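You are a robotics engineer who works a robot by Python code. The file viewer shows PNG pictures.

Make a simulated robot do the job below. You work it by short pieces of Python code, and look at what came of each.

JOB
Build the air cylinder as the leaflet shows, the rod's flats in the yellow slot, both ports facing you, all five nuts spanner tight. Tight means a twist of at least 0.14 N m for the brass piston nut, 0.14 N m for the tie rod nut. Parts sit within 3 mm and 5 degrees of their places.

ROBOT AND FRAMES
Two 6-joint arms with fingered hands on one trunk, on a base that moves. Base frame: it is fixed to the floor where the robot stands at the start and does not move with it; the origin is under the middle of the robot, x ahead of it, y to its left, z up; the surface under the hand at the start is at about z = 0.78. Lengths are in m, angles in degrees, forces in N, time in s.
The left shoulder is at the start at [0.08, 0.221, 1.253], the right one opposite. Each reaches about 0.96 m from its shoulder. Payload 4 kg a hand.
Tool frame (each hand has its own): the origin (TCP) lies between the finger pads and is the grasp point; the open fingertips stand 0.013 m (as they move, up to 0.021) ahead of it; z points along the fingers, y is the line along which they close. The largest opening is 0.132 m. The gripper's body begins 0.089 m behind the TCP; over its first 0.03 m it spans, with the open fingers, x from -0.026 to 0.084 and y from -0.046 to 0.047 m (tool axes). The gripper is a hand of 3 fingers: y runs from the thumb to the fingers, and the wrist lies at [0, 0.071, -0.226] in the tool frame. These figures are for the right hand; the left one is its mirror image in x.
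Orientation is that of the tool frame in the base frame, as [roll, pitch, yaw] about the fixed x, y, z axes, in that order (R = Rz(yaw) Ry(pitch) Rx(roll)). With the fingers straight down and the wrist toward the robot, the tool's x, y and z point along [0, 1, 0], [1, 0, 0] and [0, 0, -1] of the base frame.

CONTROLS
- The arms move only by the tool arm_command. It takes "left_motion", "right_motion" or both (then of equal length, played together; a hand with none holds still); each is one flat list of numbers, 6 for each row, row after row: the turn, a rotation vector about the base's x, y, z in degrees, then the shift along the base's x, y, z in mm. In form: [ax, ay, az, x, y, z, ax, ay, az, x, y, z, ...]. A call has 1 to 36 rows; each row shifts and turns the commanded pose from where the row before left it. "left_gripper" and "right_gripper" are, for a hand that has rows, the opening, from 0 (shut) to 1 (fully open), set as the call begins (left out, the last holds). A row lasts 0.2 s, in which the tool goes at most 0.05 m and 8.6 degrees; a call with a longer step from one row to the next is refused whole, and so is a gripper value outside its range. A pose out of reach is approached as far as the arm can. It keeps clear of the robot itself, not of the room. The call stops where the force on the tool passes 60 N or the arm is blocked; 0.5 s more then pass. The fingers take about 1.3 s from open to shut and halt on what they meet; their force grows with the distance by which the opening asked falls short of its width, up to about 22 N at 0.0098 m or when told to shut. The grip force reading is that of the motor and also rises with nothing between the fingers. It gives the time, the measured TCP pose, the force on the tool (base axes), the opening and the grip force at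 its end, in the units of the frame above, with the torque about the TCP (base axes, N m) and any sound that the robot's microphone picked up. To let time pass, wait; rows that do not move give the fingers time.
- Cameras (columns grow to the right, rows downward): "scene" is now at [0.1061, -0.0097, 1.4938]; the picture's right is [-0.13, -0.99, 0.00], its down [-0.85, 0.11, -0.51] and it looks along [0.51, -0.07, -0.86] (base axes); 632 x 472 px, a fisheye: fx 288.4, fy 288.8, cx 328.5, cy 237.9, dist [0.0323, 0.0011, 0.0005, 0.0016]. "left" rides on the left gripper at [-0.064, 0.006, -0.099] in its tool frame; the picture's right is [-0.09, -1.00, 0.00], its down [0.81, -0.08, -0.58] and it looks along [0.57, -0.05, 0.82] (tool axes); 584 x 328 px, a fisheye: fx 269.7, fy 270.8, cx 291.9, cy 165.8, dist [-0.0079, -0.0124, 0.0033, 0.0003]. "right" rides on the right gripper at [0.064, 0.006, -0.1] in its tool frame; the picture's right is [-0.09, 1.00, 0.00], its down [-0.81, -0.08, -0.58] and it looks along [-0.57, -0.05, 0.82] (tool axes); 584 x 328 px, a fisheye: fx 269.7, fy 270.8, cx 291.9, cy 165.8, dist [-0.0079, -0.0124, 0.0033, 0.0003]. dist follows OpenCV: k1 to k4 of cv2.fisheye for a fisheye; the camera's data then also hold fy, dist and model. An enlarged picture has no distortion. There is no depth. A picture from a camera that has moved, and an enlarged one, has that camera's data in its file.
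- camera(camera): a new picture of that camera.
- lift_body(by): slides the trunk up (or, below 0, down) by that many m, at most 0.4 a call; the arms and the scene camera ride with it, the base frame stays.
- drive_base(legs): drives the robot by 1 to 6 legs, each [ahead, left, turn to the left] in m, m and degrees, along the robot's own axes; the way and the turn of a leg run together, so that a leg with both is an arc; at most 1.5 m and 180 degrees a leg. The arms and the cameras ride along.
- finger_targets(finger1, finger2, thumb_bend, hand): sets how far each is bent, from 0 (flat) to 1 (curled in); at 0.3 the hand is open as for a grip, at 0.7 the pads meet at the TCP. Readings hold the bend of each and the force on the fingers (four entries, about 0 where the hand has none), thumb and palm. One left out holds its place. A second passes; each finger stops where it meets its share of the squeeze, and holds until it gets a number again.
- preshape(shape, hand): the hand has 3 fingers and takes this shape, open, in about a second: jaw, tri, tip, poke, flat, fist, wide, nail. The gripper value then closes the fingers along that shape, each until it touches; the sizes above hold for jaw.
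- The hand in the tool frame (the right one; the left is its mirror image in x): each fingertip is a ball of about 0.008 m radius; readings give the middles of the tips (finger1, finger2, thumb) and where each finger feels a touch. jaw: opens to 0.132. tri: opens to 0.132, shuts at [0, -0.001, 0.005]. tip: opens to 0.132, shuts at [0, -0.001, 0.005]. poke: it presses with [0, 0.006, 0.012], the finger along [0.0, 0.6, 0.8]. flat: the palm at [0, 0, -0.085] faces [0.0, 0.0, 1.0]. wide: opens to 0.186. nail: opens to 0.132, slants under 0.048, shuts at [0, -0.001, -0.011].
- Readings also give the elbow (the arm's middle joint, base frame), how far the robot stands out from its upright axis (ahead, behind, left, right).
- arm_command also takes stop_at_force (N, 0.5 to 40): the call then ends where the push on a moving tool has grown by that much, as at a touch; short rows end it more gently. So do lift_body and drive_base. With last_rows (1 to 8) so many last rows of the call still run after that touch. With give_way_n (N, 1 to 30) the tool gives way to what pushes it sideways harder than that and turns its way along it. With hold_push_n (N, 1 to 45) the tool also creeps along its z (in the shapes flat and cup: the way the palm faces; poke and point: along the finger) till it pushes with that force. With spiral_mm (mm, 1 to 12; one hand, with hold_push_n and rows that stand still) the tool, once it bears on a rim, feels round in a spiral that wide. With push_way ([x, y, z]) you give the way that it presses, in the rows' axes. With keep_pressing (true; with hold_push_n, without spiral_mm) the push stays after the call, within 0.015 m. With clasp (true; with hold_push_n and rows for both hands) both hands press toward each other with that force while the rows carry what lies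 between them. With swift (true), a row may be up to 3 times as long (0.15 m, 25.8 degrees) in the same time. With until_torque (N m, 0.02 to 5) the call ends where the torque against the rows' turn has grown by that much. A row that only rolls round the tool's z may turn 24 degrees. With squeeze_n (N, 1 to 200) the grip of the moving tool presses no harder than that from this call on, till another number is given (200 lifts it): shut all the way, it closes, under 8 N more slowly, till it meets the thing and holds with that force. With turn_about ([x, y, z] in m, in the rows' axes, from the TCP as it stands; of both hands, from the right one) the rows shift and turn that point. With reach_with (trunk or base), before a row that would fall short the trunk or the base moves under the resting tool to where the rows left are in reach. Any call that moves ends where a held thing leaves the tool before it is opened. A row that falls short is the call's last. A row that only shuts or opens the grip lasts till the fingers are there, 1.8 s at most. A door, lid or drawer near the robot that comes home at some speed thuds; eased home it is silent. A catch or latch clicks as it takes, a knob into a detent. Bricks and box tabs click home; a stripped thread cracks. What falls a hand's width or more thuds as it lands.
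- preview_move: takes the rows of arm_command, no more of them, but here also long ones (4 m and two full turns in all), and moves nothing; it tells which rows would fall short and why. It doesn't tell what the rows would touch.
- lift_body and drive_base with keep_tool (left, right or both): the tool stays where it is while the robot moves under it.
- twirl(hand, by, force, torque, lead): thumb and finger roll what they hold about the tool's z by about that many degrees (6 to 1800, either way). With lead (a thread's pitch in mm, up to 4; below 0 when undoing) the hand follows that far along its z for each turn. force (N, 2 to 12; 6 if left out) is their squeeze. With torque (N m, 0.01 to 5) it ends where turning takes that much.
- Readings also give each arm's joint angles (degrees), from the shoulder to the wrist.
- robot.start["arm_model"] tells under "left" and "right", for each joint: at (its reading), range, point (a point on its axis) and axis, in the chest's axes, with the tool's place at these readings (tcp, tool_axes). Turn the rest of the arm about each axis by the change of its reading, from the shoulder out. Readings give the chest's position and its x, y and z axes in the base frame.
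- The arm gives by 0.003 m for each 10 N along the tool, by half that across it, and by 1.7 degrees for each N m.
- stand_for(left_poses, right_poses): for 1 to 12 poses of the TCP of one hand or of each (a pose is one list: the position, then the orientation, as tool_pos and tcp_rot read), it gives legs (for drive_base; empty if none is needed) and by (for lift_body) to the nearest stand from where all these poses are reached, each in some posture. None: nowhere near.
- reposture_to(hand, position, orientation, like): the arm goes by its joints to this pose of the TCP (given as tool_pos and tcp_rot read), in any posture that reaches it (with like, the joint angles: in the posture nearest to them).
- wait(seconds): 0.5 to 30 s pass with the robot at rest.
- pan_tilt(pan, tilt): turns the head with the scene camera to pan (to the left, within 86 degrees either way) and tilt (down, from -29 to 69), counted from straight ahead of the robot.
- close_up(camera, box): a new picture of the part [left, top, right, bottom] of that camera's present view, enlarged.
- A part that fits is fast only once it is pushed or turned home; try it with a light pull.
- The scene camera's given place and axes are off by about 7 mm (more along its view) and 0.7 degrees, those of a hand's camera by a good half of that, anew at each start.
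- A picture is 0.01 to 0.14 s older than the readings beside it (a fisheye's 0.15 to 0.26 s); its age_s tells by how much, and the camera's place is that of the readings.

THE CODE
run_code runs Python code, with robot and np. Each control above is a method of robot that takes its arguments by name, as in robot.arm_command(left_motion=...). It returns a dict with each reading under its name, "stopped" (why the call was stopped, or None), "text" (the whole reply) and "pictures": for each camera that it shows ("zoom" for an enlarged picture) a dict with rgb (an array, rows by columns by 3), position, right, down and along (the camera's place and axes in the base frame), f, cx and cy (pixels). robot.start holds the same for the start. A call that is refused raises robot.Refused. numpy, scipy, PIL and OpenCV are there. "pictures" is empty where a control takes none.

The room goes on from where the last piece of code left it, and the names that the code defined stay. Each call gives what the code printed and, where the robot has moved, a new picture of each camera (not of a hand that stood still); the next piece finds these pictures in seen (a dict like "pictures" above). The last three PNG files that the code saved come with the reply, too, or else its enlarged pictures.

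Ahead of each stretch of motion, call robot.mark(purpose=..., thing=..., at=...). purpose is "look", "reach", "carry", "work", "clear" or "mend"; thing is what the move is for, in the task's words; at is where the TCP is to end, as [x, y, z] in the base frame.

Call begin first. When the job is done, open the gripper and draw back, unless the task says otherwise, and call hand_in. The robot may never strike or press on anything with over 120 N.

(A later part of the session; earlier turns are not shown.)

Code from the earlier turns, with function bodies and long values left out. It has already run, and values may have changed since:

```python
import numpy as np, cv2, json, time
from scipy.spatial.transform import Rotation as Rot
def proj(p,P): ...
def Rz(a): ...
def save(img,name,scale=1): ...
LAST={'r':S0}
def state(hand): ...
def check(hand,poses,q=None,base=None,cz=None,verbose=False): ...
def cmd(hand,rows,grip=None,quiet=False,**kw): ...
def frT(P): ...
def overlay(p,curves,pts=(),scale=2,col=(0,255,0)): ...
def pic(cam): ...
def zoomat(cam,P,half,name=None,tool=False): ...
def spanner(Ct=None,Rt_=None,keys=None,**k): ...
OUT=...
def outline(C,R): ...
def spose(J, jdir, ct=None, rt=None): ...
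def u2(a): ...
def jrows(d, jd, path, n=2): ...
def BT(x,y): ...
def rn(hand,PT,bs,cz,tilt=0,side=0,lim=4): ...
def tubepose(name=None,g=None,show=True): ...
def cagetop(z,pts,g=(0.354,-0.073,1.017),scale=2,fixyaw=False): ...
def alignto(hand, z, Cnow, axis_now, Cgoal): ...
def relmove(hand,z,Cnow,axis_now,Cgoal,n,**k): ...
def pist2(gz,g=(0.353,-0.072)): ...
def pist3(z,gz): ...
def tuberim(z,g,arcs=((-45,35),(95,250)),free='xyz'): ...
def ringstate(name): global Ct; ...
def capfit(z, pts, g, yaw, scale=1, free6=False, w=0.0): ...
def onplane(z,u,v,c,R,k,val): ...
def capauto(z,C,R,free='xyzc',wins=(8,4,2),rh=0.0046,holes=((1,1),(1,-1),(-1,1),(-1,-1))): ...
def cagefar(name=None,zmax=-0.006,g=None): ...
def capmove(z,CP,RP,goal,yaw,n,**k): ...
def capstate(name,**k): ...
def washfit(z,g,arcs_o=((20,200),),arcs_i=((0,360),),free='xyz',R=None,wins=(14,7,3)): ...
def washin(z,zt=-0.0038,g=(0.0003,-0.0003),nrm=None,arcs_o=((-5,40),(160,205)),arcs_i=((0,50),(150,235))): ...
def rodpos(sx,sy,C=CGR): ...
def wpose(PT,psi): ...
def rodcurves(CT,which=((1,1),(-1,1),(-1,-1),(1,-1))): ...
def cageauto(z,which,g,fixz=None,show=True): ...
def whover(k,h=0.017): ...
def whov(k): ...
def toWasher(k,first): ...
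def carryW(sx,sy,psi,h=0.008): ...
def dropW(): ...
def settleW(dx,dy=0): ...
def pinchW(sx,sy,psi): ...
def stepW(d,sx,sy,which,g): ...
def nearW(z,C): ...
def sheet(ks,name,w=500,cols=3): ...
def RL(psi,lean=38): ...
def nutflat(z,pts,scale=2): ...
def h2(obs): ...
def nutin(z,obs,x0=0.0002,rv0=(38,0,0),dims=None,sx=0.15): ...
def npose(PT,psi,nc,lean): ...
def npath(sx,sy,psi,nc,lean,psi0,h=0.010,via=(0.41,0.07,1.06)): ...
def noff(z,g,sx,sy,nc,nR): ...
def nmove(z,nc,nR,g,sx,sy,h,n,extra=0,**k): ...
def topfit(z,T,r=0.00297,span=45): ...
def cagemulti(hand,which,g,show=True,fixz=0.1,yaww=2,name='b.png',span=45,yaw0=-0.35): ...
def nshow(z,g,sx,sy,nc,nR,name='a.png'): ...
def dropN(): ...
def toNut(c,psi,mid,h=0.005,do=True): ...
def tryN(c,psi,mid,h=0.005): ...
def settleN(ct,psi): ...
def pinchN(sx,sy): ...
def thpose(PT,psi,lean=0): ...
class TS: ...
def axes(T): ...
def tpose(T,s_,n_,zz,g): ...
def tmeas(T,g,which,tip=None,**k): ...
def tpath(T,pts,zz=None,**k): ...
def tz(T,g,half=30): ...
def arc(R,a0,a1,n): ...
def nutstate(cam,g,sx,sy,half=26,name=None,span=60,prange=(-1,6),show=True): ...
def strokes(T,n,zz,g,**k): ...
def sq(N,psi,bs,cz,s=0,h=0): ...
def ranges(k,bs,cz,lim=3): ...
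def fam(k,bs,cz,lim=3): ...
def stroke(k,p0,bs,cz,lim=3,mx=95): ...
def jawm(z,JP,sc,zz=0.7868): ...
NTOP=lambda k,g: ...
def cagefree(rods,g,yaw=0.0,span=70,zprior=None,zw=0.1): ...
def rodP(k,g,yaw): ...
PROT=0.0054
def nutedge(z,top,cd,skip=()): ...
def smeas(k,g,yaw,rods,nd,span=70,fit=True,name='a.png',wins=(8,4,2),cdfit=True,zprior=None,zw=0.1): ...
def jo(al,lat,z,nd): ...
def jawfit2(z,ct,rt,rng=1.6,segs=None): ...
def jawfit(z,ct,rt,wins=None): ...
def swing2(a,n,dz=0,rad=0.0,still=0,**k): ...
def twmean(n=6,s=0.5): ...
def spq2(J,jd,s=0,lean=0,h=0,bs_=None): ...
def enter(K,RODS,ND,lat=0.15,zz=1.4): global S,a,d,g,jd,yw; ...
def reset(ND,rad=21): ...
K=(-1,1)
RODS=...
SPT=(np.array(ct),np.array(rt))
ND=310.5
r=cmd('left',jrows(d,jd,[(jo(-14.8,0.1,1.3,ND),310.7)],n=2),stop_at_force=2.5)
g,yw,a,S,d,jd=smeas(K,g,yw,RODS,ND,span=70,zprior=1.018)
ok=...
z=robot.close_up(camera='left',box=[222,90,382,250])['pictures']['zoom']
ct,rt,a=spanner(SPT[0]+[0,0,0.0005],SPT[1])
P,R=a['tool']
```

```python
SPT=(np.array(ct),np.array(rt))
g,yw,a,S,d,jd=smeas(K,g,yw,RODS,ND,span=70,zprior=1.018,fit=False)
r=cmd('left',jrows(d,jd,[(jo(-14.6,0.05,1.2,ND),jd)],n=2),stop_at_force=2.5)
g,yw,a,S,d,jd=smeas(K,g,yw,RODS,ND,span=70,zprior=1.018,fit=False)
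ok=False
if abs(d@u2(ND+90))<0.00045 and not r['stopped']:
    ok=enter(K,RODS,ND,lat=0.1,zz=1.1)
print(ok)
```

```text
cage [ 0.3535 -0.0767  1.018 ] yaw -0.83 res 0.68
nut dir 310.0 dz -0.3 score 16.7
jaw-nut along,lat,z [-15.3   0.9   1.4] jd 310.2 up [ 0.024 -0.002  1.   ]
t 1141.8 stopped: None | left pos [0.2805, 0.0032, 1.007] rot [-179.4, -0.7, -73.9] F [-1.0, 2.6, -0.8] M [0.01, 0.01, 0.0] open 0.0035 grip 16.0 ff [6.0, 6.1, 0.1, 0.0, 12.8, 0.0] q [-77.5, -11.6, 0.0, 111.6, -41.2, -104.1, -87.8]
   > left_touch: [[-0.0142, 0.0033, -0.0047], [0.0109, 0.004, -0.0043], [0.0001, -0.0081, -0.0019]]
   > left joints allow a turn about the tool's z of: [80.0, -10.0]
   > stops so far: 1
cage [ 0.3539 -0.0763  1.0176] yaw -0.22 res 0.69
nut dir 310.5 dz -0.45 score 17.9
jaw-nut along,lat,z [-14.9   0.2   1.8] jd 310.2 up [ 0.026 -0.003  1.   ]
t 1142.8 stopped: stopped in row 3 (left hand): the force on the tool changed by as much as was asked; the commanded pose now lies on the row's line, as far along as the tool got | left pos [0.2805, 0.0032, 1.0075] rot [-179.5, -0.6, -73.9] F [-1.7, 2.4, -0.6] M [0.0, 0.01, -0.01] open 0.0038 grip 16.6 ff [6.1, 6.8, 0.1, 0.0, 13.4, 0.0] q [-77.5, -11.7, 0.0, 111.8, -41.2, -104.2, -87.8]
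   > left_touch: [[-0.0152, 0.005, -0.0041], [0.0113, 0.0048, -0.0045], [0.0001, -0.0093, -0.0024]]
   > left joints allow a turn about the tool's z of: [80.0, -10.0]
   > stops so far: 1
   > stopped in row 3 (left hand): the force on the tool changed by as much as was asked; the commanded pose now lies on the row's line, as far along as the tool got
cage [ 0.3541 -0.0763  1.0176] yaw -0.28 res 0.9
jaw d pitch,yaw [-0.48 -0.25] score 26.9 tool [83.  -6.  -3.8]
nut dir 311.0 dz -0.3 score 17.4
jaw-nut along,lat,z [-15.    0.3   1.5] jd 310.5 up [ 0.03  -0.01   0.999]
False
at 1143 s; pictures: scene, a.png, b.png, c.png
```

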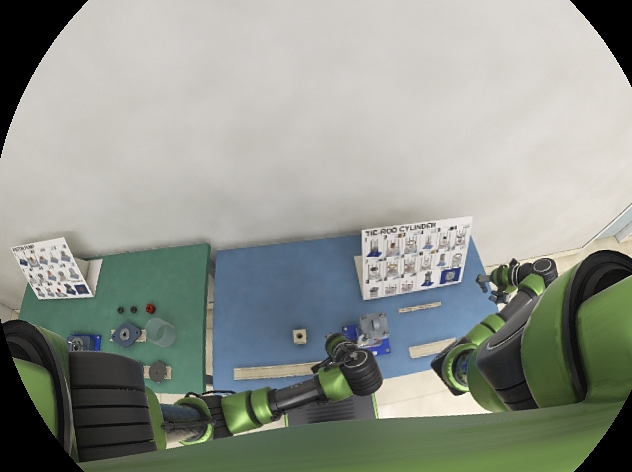

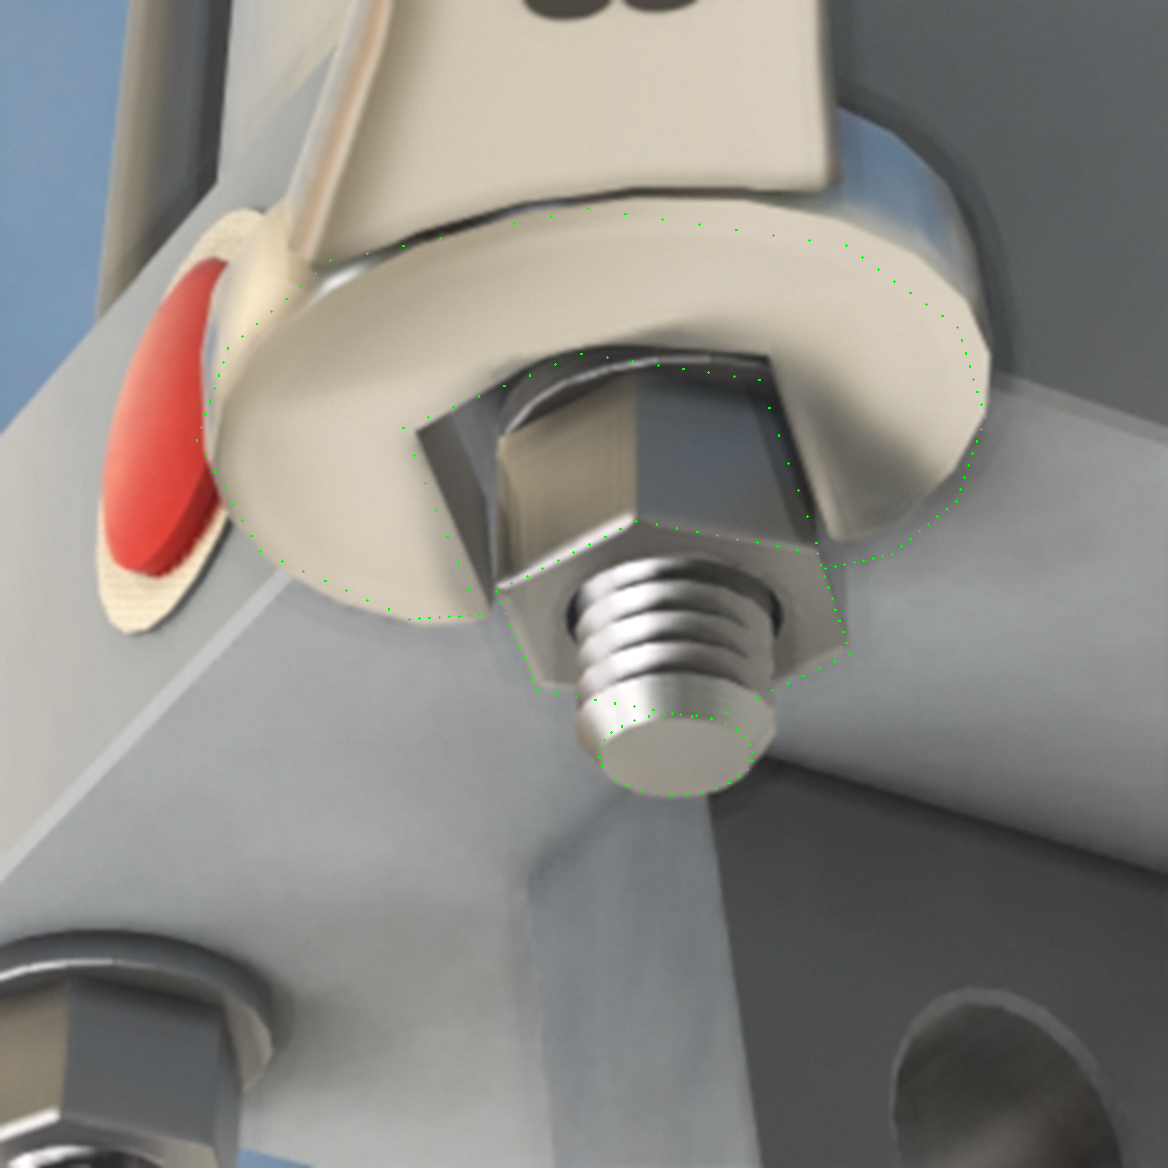

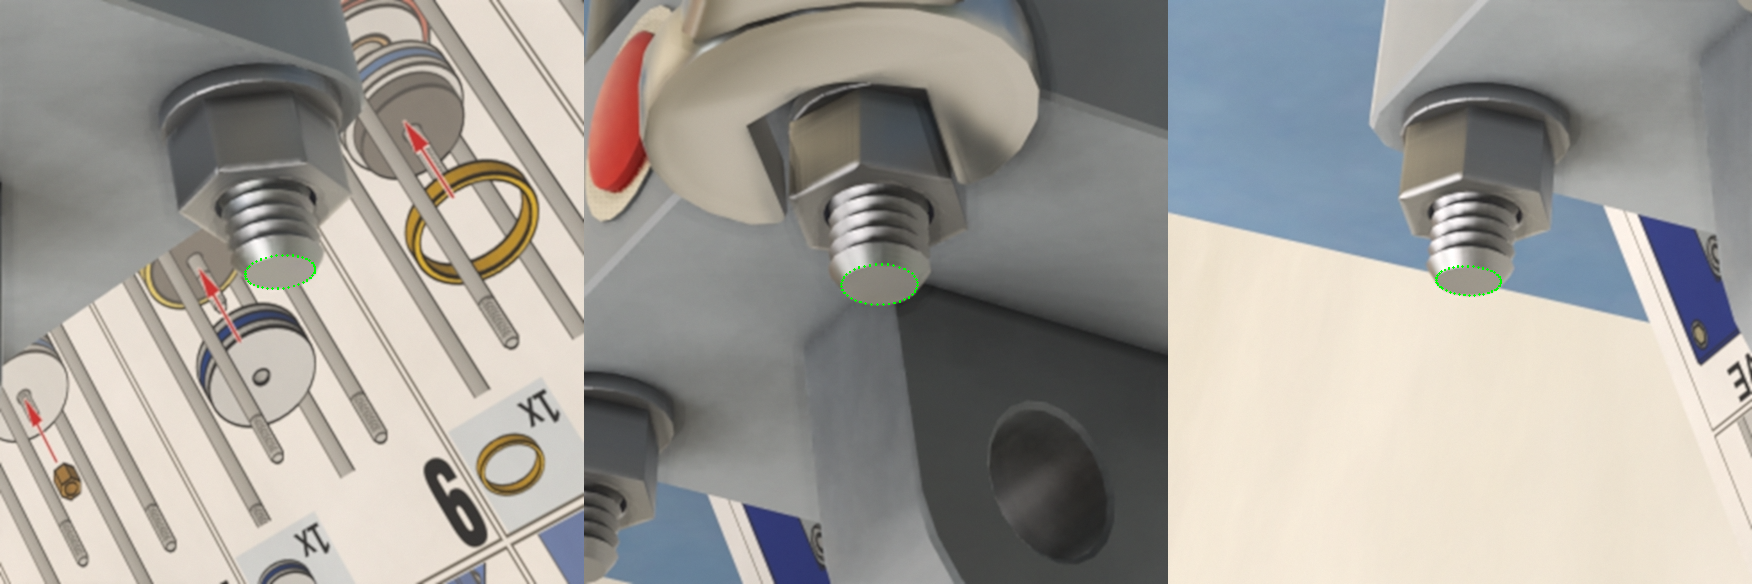

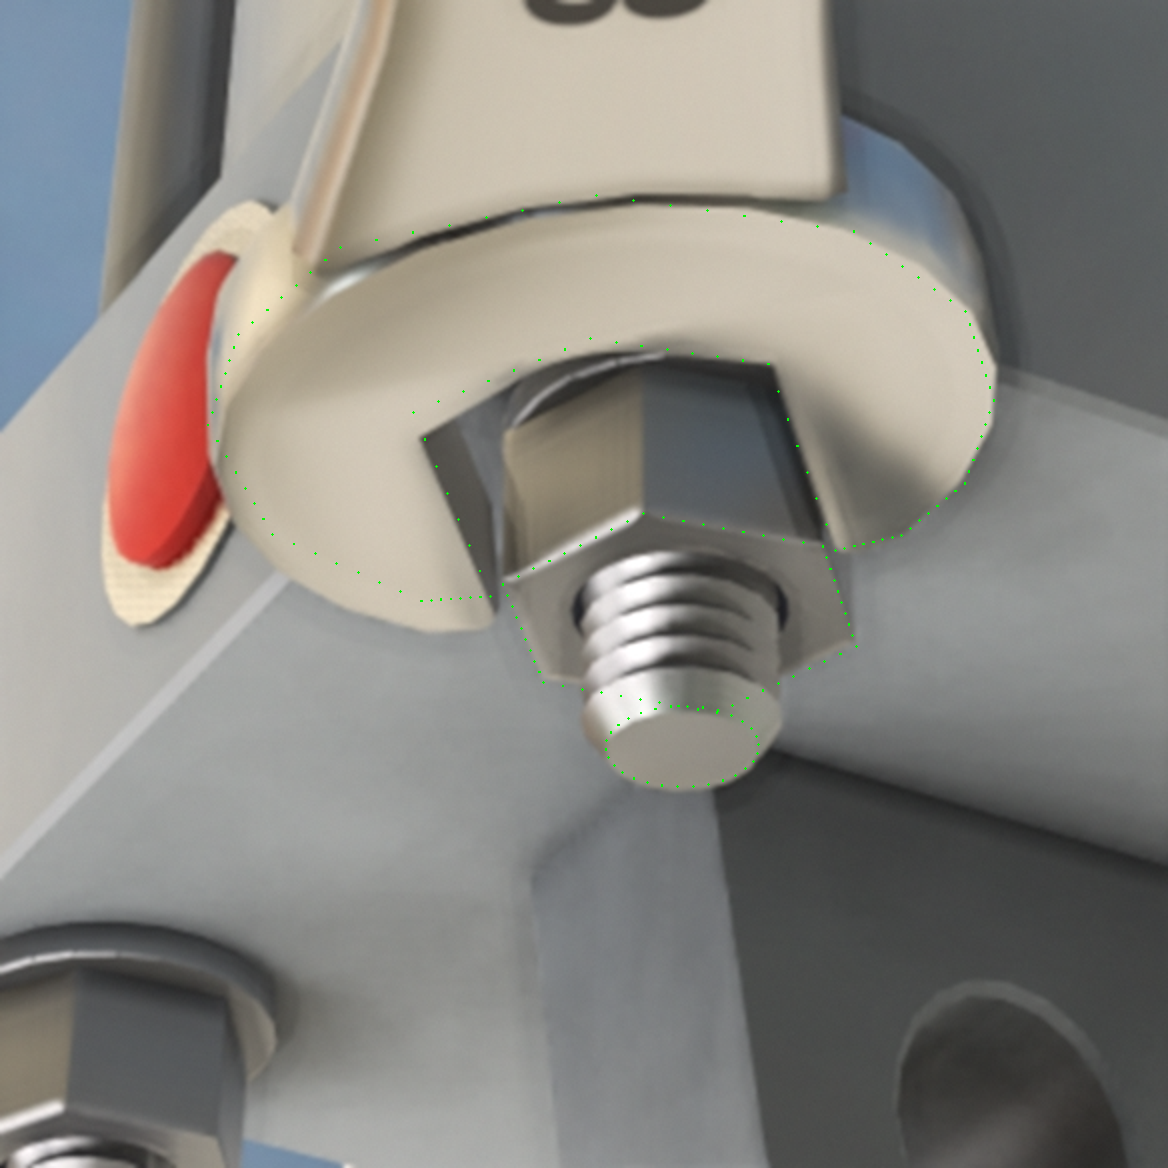

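```python
r0=SPT[1]@Rot.from_rotvec(np.radians([-4,0,0])).as_matrix()
best=[]
for ang in (-5,0,5):
    ct,rt,a=spanner(SPT[0],SPT[1]@Rot.from_rotvec(np.radians([ang,0,0])).as_matrix())
P,R=a['tool']; save(overlay(a,outline(P+R@ct,R@rt)),'c.png')
print((OUT*1000).round(1))
```

```text
{'jr': 0.98, 'jl': 0.97, 'tr': 0.87, '13': 1.0, 'G': 0.66, 'BE': 0.87} res 3.6
jaw in tool [83.2 -6.2 -4.3] jaw dir/up in tool [ 0.957 -0.284  0.051] [ 0.018 -0.117 -0.993] | bench [ 0.3168 -0.0363  1.0142] dir -49.9 up [0.105 0.036 0.994]
{'jr': 0.98, 'jl': 0.97, 'tr': 0.87, '13': 1.0, 'G': 0.66, 'BE': 0.87} res 3.1
jaw in tool [83.2 -6.2 -4.3] jaw dir/up in tool [ 0.958 -0.284  0.051] [ 0.019 -0.115 -0.993] | bench [ 0.3168 -0.0363  1.0143] dir -50.0 up [0.104 0.035 0.994]
{'jr': 0.98, 'jl': 0.97, 'tr': 0.87, '13': 0.98, 'G': 0.66, 'BE': 0.88} res 3.2
jaw in tool [83.5 -6.2 -4.2] jaw dir/up in tool [ 0.958 -0.284  0.045] [ 0.015 -0.107 -0.994] | bench [ 0.3169 -0.0366  1.0141] dir -49.9 up [0.095 0.035 0.995]
[[  9.7  -6.9   0. ]
 [ -3.8  -6.8   0. ]
 [ -7.    0.7   0. ]
 [ -3.7   6.8   0. ]
 [  9.8   6.9   0. ]
 [  9.3   9.6   0. ]
 [  6.2  12.6   0. ]
 [  0.7  14.6   0. ]
 [ -5.4  14.5   0. ]
 [-11.4  11.4   0. ]
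 [-15.9   2.8   0. ]
 [-14.9  -6.8   0. ]
 [-10.4 -11.8   0. ]
 [ -4.8 -14.5   0. ]
 [  3.2 -14.1   0. ]
 [  9.4  -9.6   0. ]
 [  9.7  -6.9   0. ]]
at 1143 s; pictures: c.png
```

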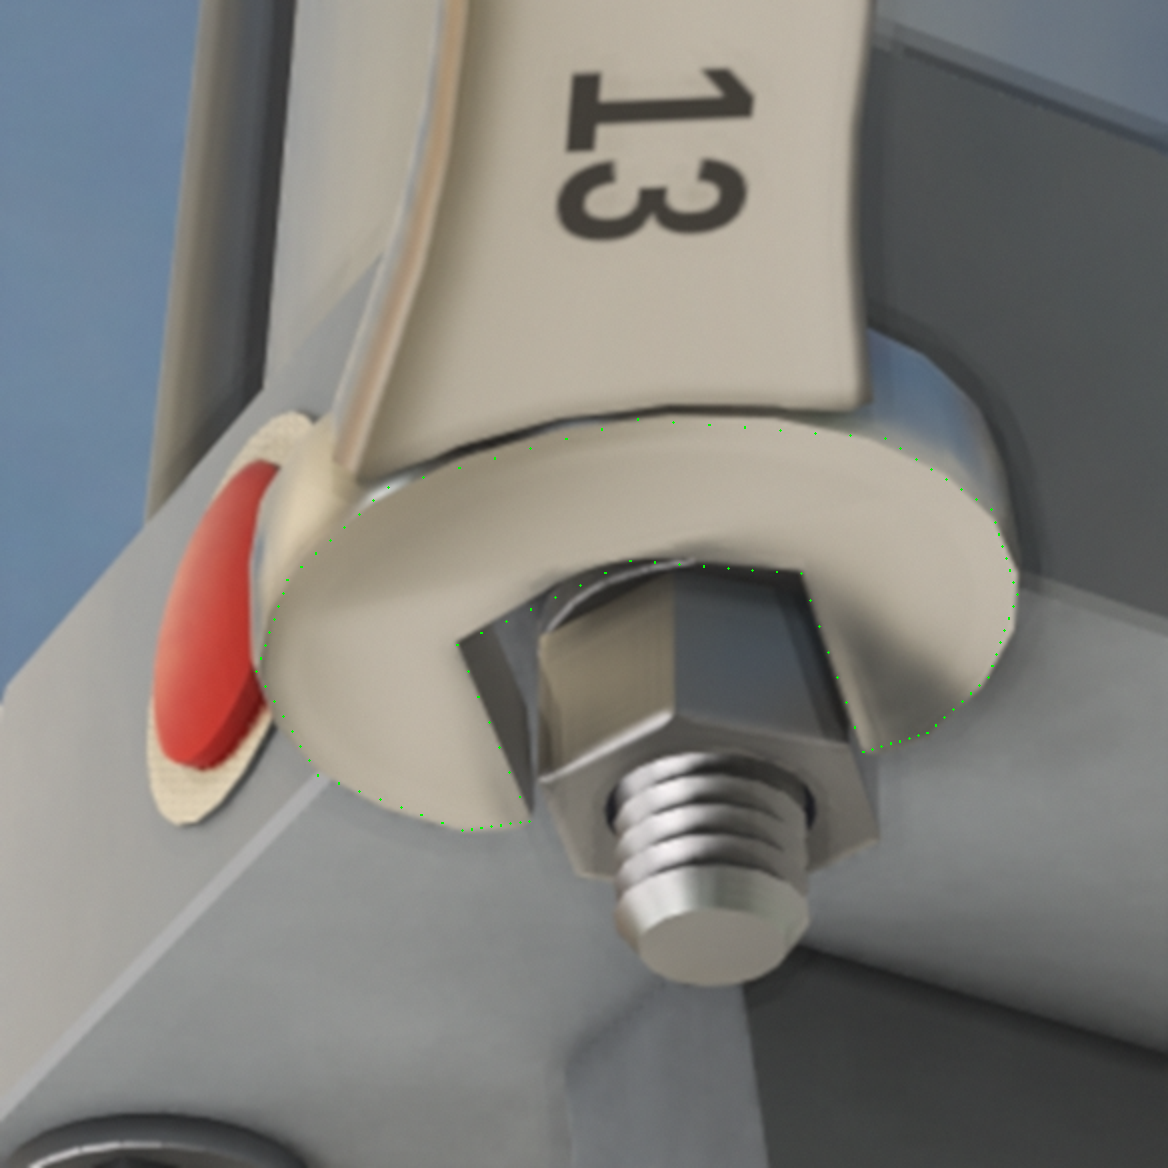

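```python
r=LAST['r']
print([ (k,r[k]) for k in r if k.startswith('left') and any(s in k for s in ('tip','bend','touch','finger','open'))])
z=robot.close_up(camera='left',box=[255,125,345,215])['pictures']['zoom']
save(z['rgb'],'c.png')
p=pic('right'); P,R=state('left'); print(proj(p,P)); save(p['rgb'],'b.png')
z=zoomat('scene',P,30); save(z['rgb'],'a.png')
```

```text
[('left_opening', 0.0038), ('left_finger_force', 16.6), ('left_bend', [0.74, 0.74, 0.56]), ('left_finger forces', [6.1, 6.8, 0.1, 0.0, 13.4, 0.0]), ('left_fingertips', [[-0.0122, 0.0091, -0.0115], [0.0118, 0.0091, -0.0115], [0.0005, -0.011, -0.0123]]), ('left_touch', [[-0.0152, 0.005, -0.0041], [0.0113, 0.0048, -0.0045], [0.0001, -0.0093, -0.0024]])]
[167.5948 352.7743]
at 1143 s; pictures: c.png, b.png, a.png
```

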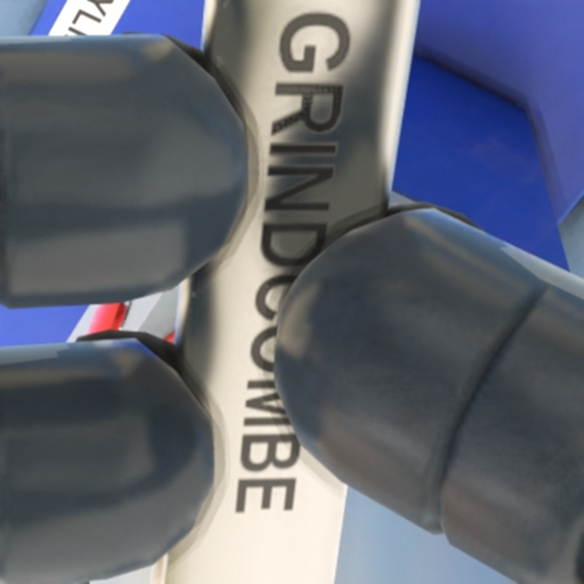

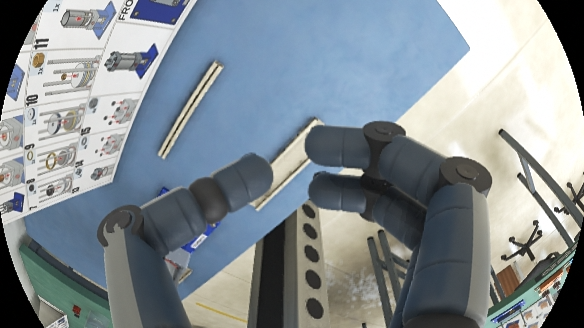

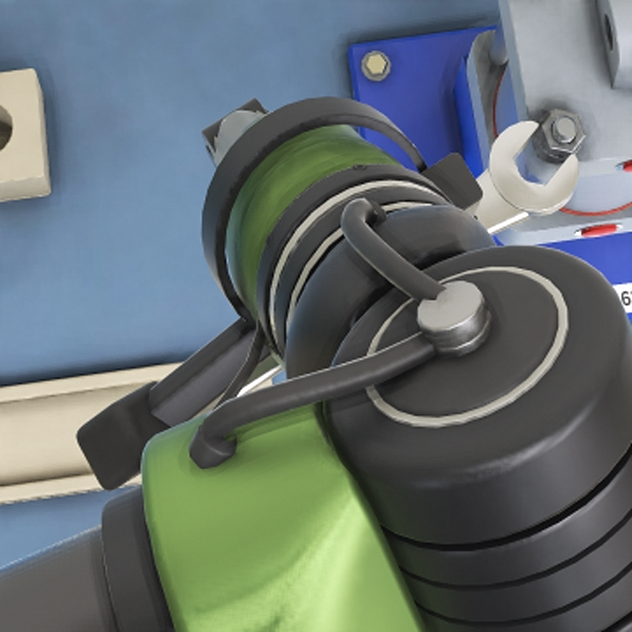

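```python
ct,rt,a=spanner(SPT[0],SPT[1]@Rot.from_rotvec(np.radians([-5,0,0])).as_matrix())
SPT=(np.array(ct),np.array(rt))
g,yw,a,S,d,jd=smeas(K,g,yw,RODS,ND,span=70,zprior=1.018,fit=False)
def levelrows(d,jd,d2,jd2,frac=1.0,n=4):
    P0,R0=state('left'); up=R0@SPT[1][:,2]; ax=np.cross(up,[0,0,1]); rv=ax/np.linalg.norm(ax)*np.arcsin(np.linalg.norm(ax))*frac
    W=Rz(jd2-jd)@Rot.from_rotvec(rv).as_matrix(); arm=R0@SPT[0]
    sh=frT(np.array(d2)-np.array(d))+arm-W@arm
    rv=np.degrees(Rot.from_matrix(W).as_rotvec())
    return [float(x) for x in np.r_[rv/n,sh*1000/n]]*n,(P0+sh,W@R0)
rows,(Pt,Rt)=levelrows(d,jd,jo(-16.5,0.1,1.7,ND),ND,frac=0.8)
print(np.round(rows[:6],2), check('left',[state('left'),(Pt,Rt)]))
robot.mark(purpose='mend',thing='level the spanner that rolled in the grip',at=Pt.tolist())
r=cmd('left',rows,stop_at_force=4)
ct,rt,a=spanner()
SPT=(np.array(ct),np.array(rt))
g,yw,a,S,d,jd=smeas(K,g,yw,RODS,ND,span=90,zprior=1.018,fit=False)
```

```text
{'jr': 0.98, 'jl': 0.97, 'tr': 0.87, '13': 1.0, 'G': 0.67, 'BE': 0.87} res 3.6
jaw in tool [83.2 -6.2 -4.3] jaw dir/up in tool [ 0.957 -0.284  0.051] [ 0.018 -0.117 -0.993] | bench [ 0.3168 -0.0363  1.0142] dir -49.9 up [0.105 0.036 0.994]
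cage [ 0.3541 -0.0763  1.0176] yaw -0.29 res 0.92
nut dir 311.0 dz 0.15 score 16.7
jaw-nut along,lat,z [-14.8   0.5   2. ] jd 310.1 up [0.105 0.036 0.994]
[ 0.27 -1.22  0.11 -0.35  0.28 -0.33] (np.float64(9.5), np.float64(4.8), array([ -81.,  -11.,    0.,  110.,  -46., -106.,  -85.]))
t 1144.2 stopped: None | left pos [0.2785, 0.0053, 1.0074] rot [-174.7, -1.4, -73.4] F [-0.6, 0.0, -0.1] M [0.02, -0.03, -0.01] open 0.0038 grip 16.3 ff [6.8, 6.7, 0.0, 0.0, 13.1, 0.1] q [-81.4, -11.5, 0.0, 110.1, -45.9, -105.9, -84.4]
   > left_touch: [[-0.0131, 0.0044, -0.0021], [0.0106, 0.0044, -0.0019], [-0.0008, -0.0076, -0.0042]]
   > left joints allow a turn about the tool's z of: [80.0, -10.0]
   > stops so far: 1
{'jr': 0.98, 'jl': 0.99, 'tr': 0.93, 'tl': 0.82, '13': 0.97, 'BE': 0.8} res 3.2
jaw in tool [82.6 -4.6 -6. ] jaw dir/up in tool [ 0.957 -0.288 -0.014] [ 0.012  0.088 -0.996] | bench [ 0.3138 -0.0355  1.0163] dir -49.3 up [-0.168 -0.064  0.984]
cage [ 0.3545 -0.0754  1.0188] yaw -0.21 res 0.61
nut dir 311.5 dz -0.15 score 13.7
jaw-nut along,lat,z [-16.9  -2.1   2.8] jd 310.7 up [-0.168 -0.064  0.984]
at 1144 s; pictures: scene, left, b.png, a.png
```

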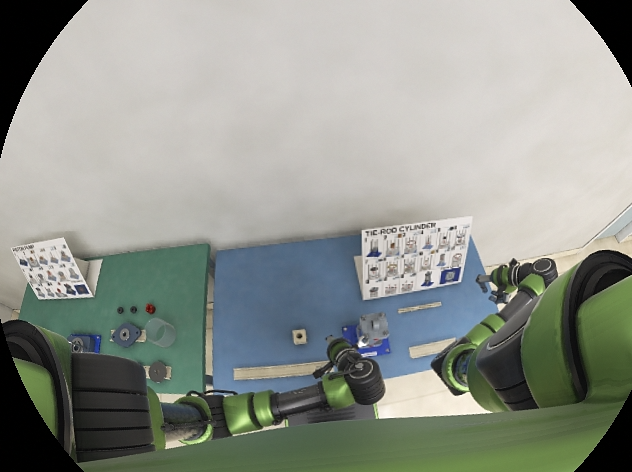

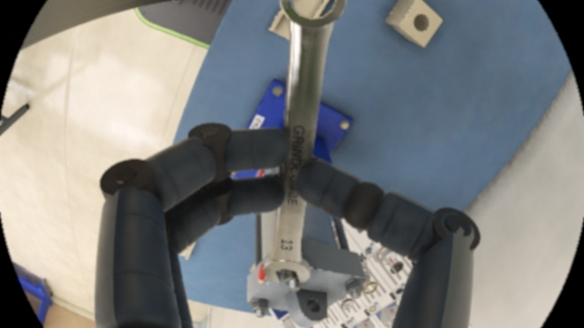

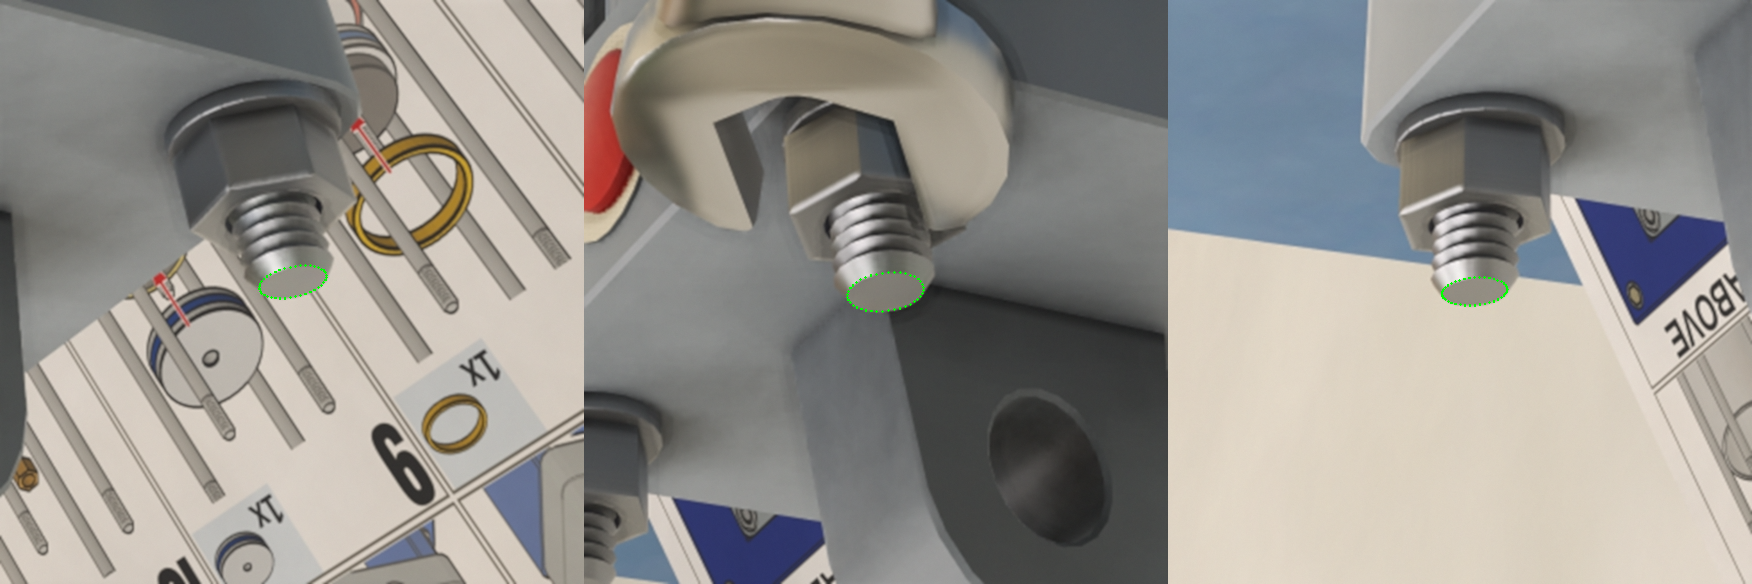

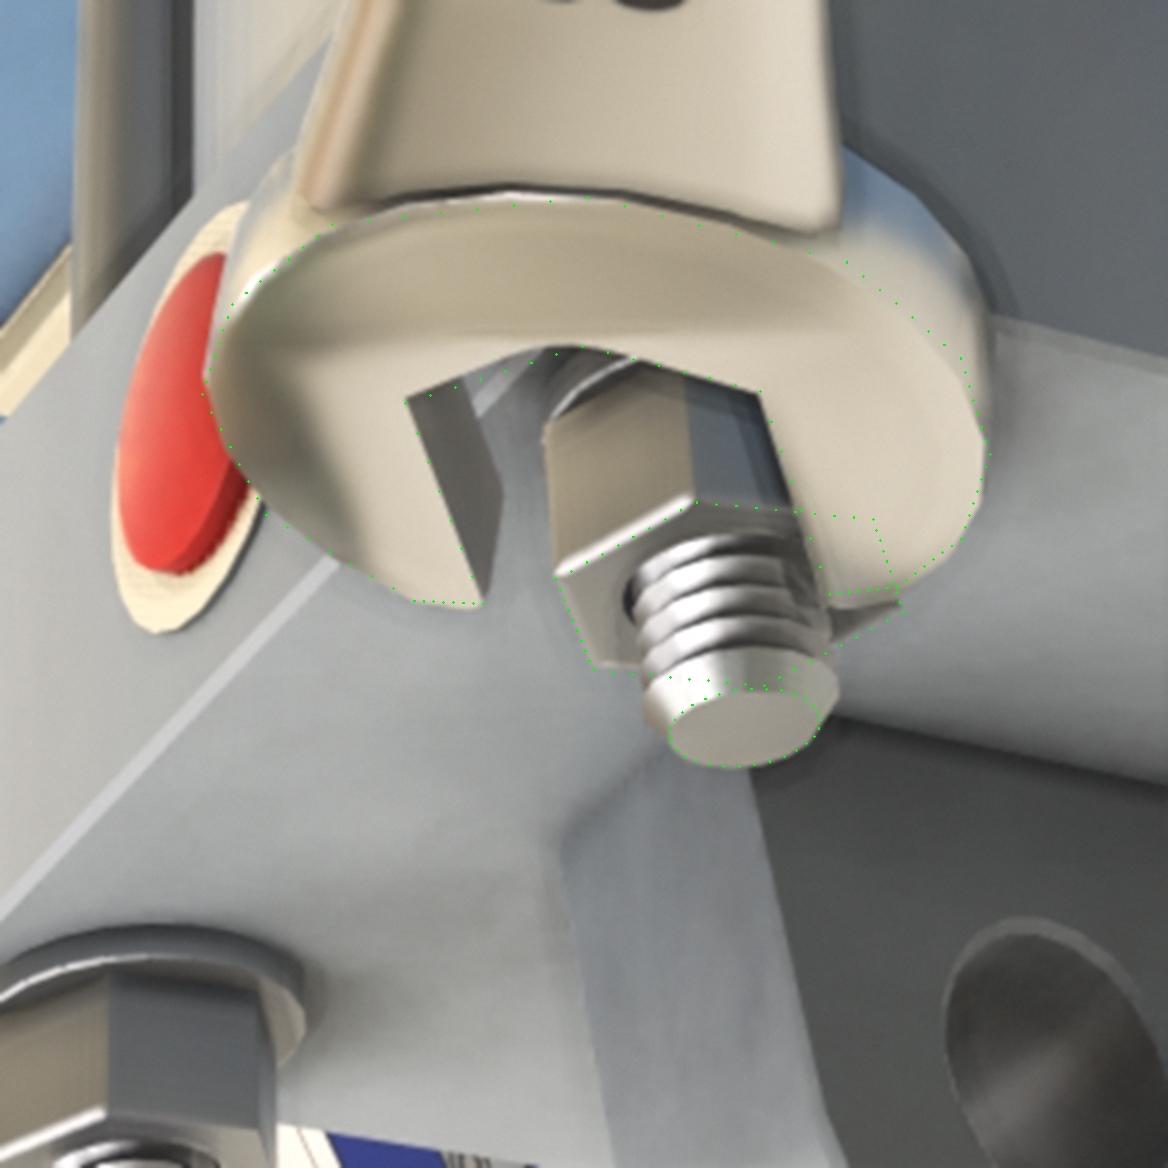

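```python
rows,(Pt,Rt)=levelrows(d,jd,jo(-17.3,0.0,1.9,ND),ND,frac=0.92,n=5)
print(np.round(rows[:6],2), check('left',[state('left'),(Pt,Rt)]))
robot.mark(purpose='mend',thing='level the spanner that rolled in the grip',at=Pt.tolist())
r=cmd('left',rows,stop_at_force=4)
ct,rt,a=spanner()
SPT=(np.array(ct),np.array(rt))
g,yw,a,S,d,jd=smeas(K,g,yw,RODS,ND,span=90,zprior=1.018,fit=False)
```

```text
[-0.42  1.86 -0.04  0.12  0.25  0.15] (np.float64(9.5), np.float64(9.4), array([ -74.,  -13.,    0.,  113.,  -37., -102.,  -90.]))
t 1145.7 stopped: None | left pos [0.2816, 0.0056, 1.0078] rot [176.3, -0.7, -73.5] F [0.3, 0.0, -0.1] M [0.0, 0.01, 0.02] open 0.0038 grip 16.2 ff [6.4, 6.9, 0.0, 0.0, 13.1, 0.0] q [-74.5, -12.3, 0.0, 112.9, -37.0, -102.8, -89.1]
   > left_touch: [[-0.0139, 0.0051, -0.0025], [0.0107, 0.0049, -0.0033], [-0.002, -0.0075, -0.0044]]
   > left joints allow a turn about the tool's z of: [80.0, -20.0]
   > stops so far: 1
{'jr': 0.98, 'jl': 0.98, 'tr': 0.85, 'tl': 0.66, '13': 0.96, 'BE': 0.79} res 10.9
jaw in tool [82.9 -4.6 -5.8] jaw dir/up in tool [ 0.958 -0.287 -0.01 ] [ 0.013  0.079 -0.997] | bench [ 0.3168 -0.0334  1.0147] dir -49.4 up [-0.012 -0.008  1.   ]
cage [ 0.3562 -0.0739  1.0183] yaw 0.32 res 2.6
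nut dir 310.5 dz -0.3 score 15.8
jaw-nut along,lat,z [-16.6  -0.3   1.8] jd 310.6 up [-0.012 -0.008  1.   ]
at 1146 s; pictures: scene, left, b.png, a.png
```

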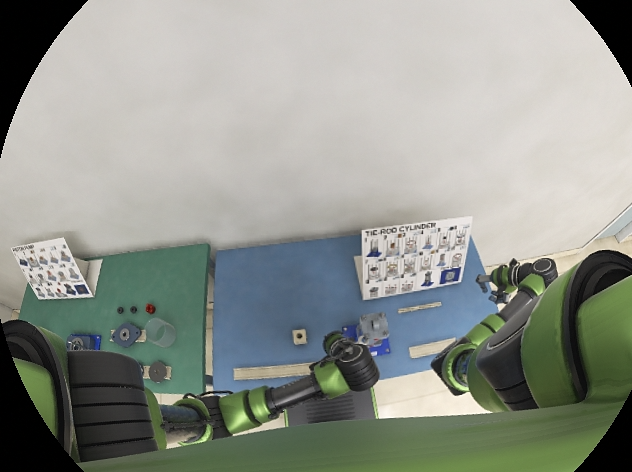

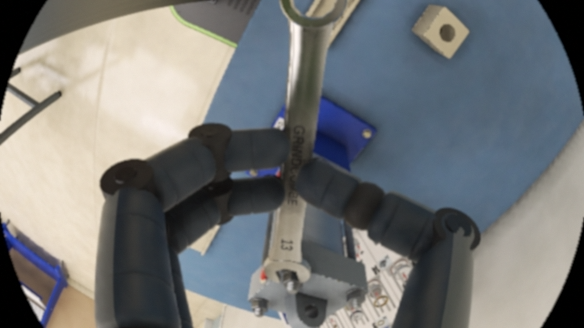

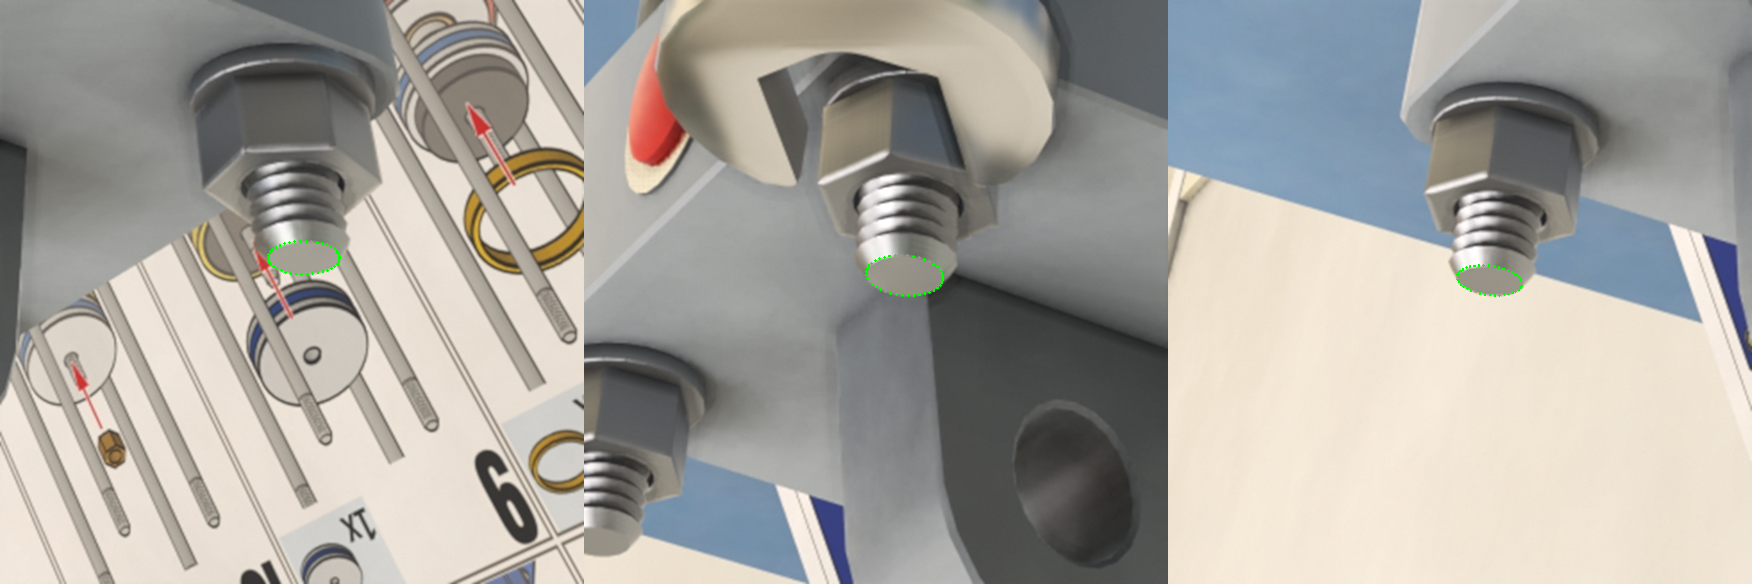

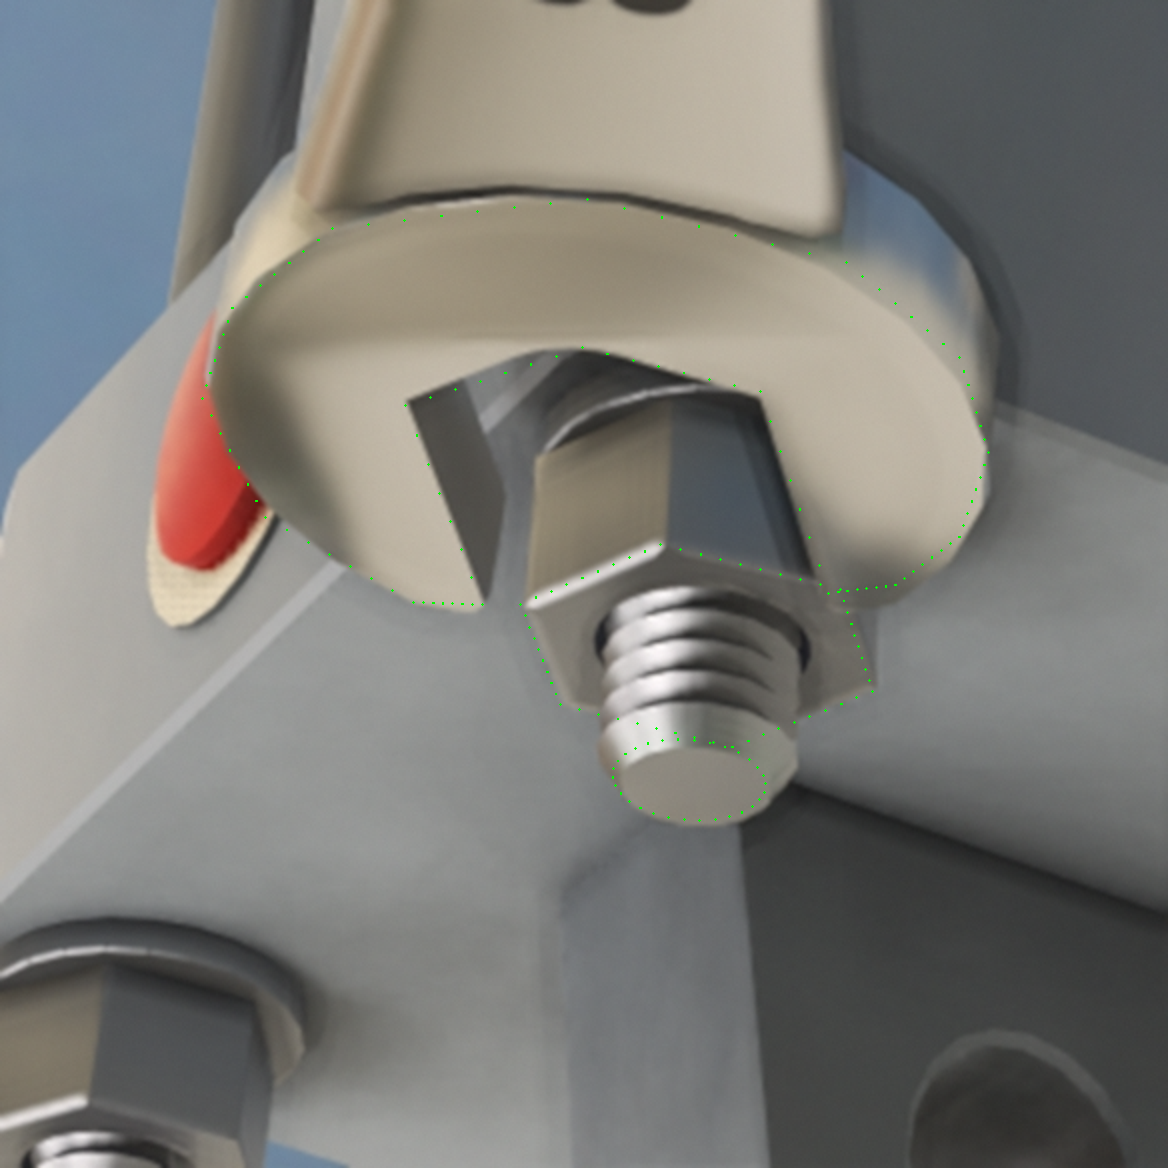

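```python
g,yw,a,S,d,jd=smeas(K,g,yw,RODS,ND,span=70,zprior=1.018,fit=False)
robot.mark(purpose='work',thing='spanner onto the near-left tie rod nut',at=spose(rodP(K,g,yw)-[0,0,PROT],ND)[0].tolist())
ok=False
if abs(d@u2(ND+90))<0.0006:
    ok=enter(K,RODS,ND,lat=0.05,zz=1.6)
print(ok)
```

```text
cage [ 0.3562 -0.0739  1.0183] yaw 0.36 res 2.58
nut dir 310.0 dz -0.45 score 16.2
jaw-nut along,lat,z [-16.7  -0.3   1.9] jd 310.6 up [-0.012 -0.008  1.   ]
t 1147.5 stopped: stopped in row 5 (left hand): the force on the tool changed by as much as was asked; the commanded pose now lies on the row's line, as far along as the tool got | left pos [0.2823, 0.0023, 1.0058] rot [176.3, -0.7, -73.5] F [0.1, -0.1, -0.2] M [0.05, -0.02, -0.03] open 0.0038 grip 16.0 ff [6.2, 6.2, 0.0, 0.0, 12.0, 0.0] q [-74.3, -11.8, 0.0, 112.3, -37.1, -102.6, -89.4]
   > left_touch: [[-0.0118, 0.0037, -0.004], [0.0133, 0.0053, -0.003], [-0.0024, -0.0089, -0.0037]]
   > left joints allow a turn about the tool's z of: [80.0, -20.0]
   > stops so far: 1
   > stopped in row 5 (left hand): the force on the tool changed by as much as was asked; the commanded pose now lies on the row's line, as far along as the tool got
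cage [ 0.3551 -0.0759  1.0191] yaw -0.28 res 0.47
jaw d pitch,yaw [-0.96 -0.2 ] score 24.5 tool [82.9 -4.9 -4.4]
nut dir 310.5 dz 0.0 score 15.0
jaw-nut along,lat,z [-13.3   0.2  -0.7] jd 310.7 up [-0.007 -0.023  1.   ]
False
at 1147 s; pictures: scene, a.png, b.png, c.png
```

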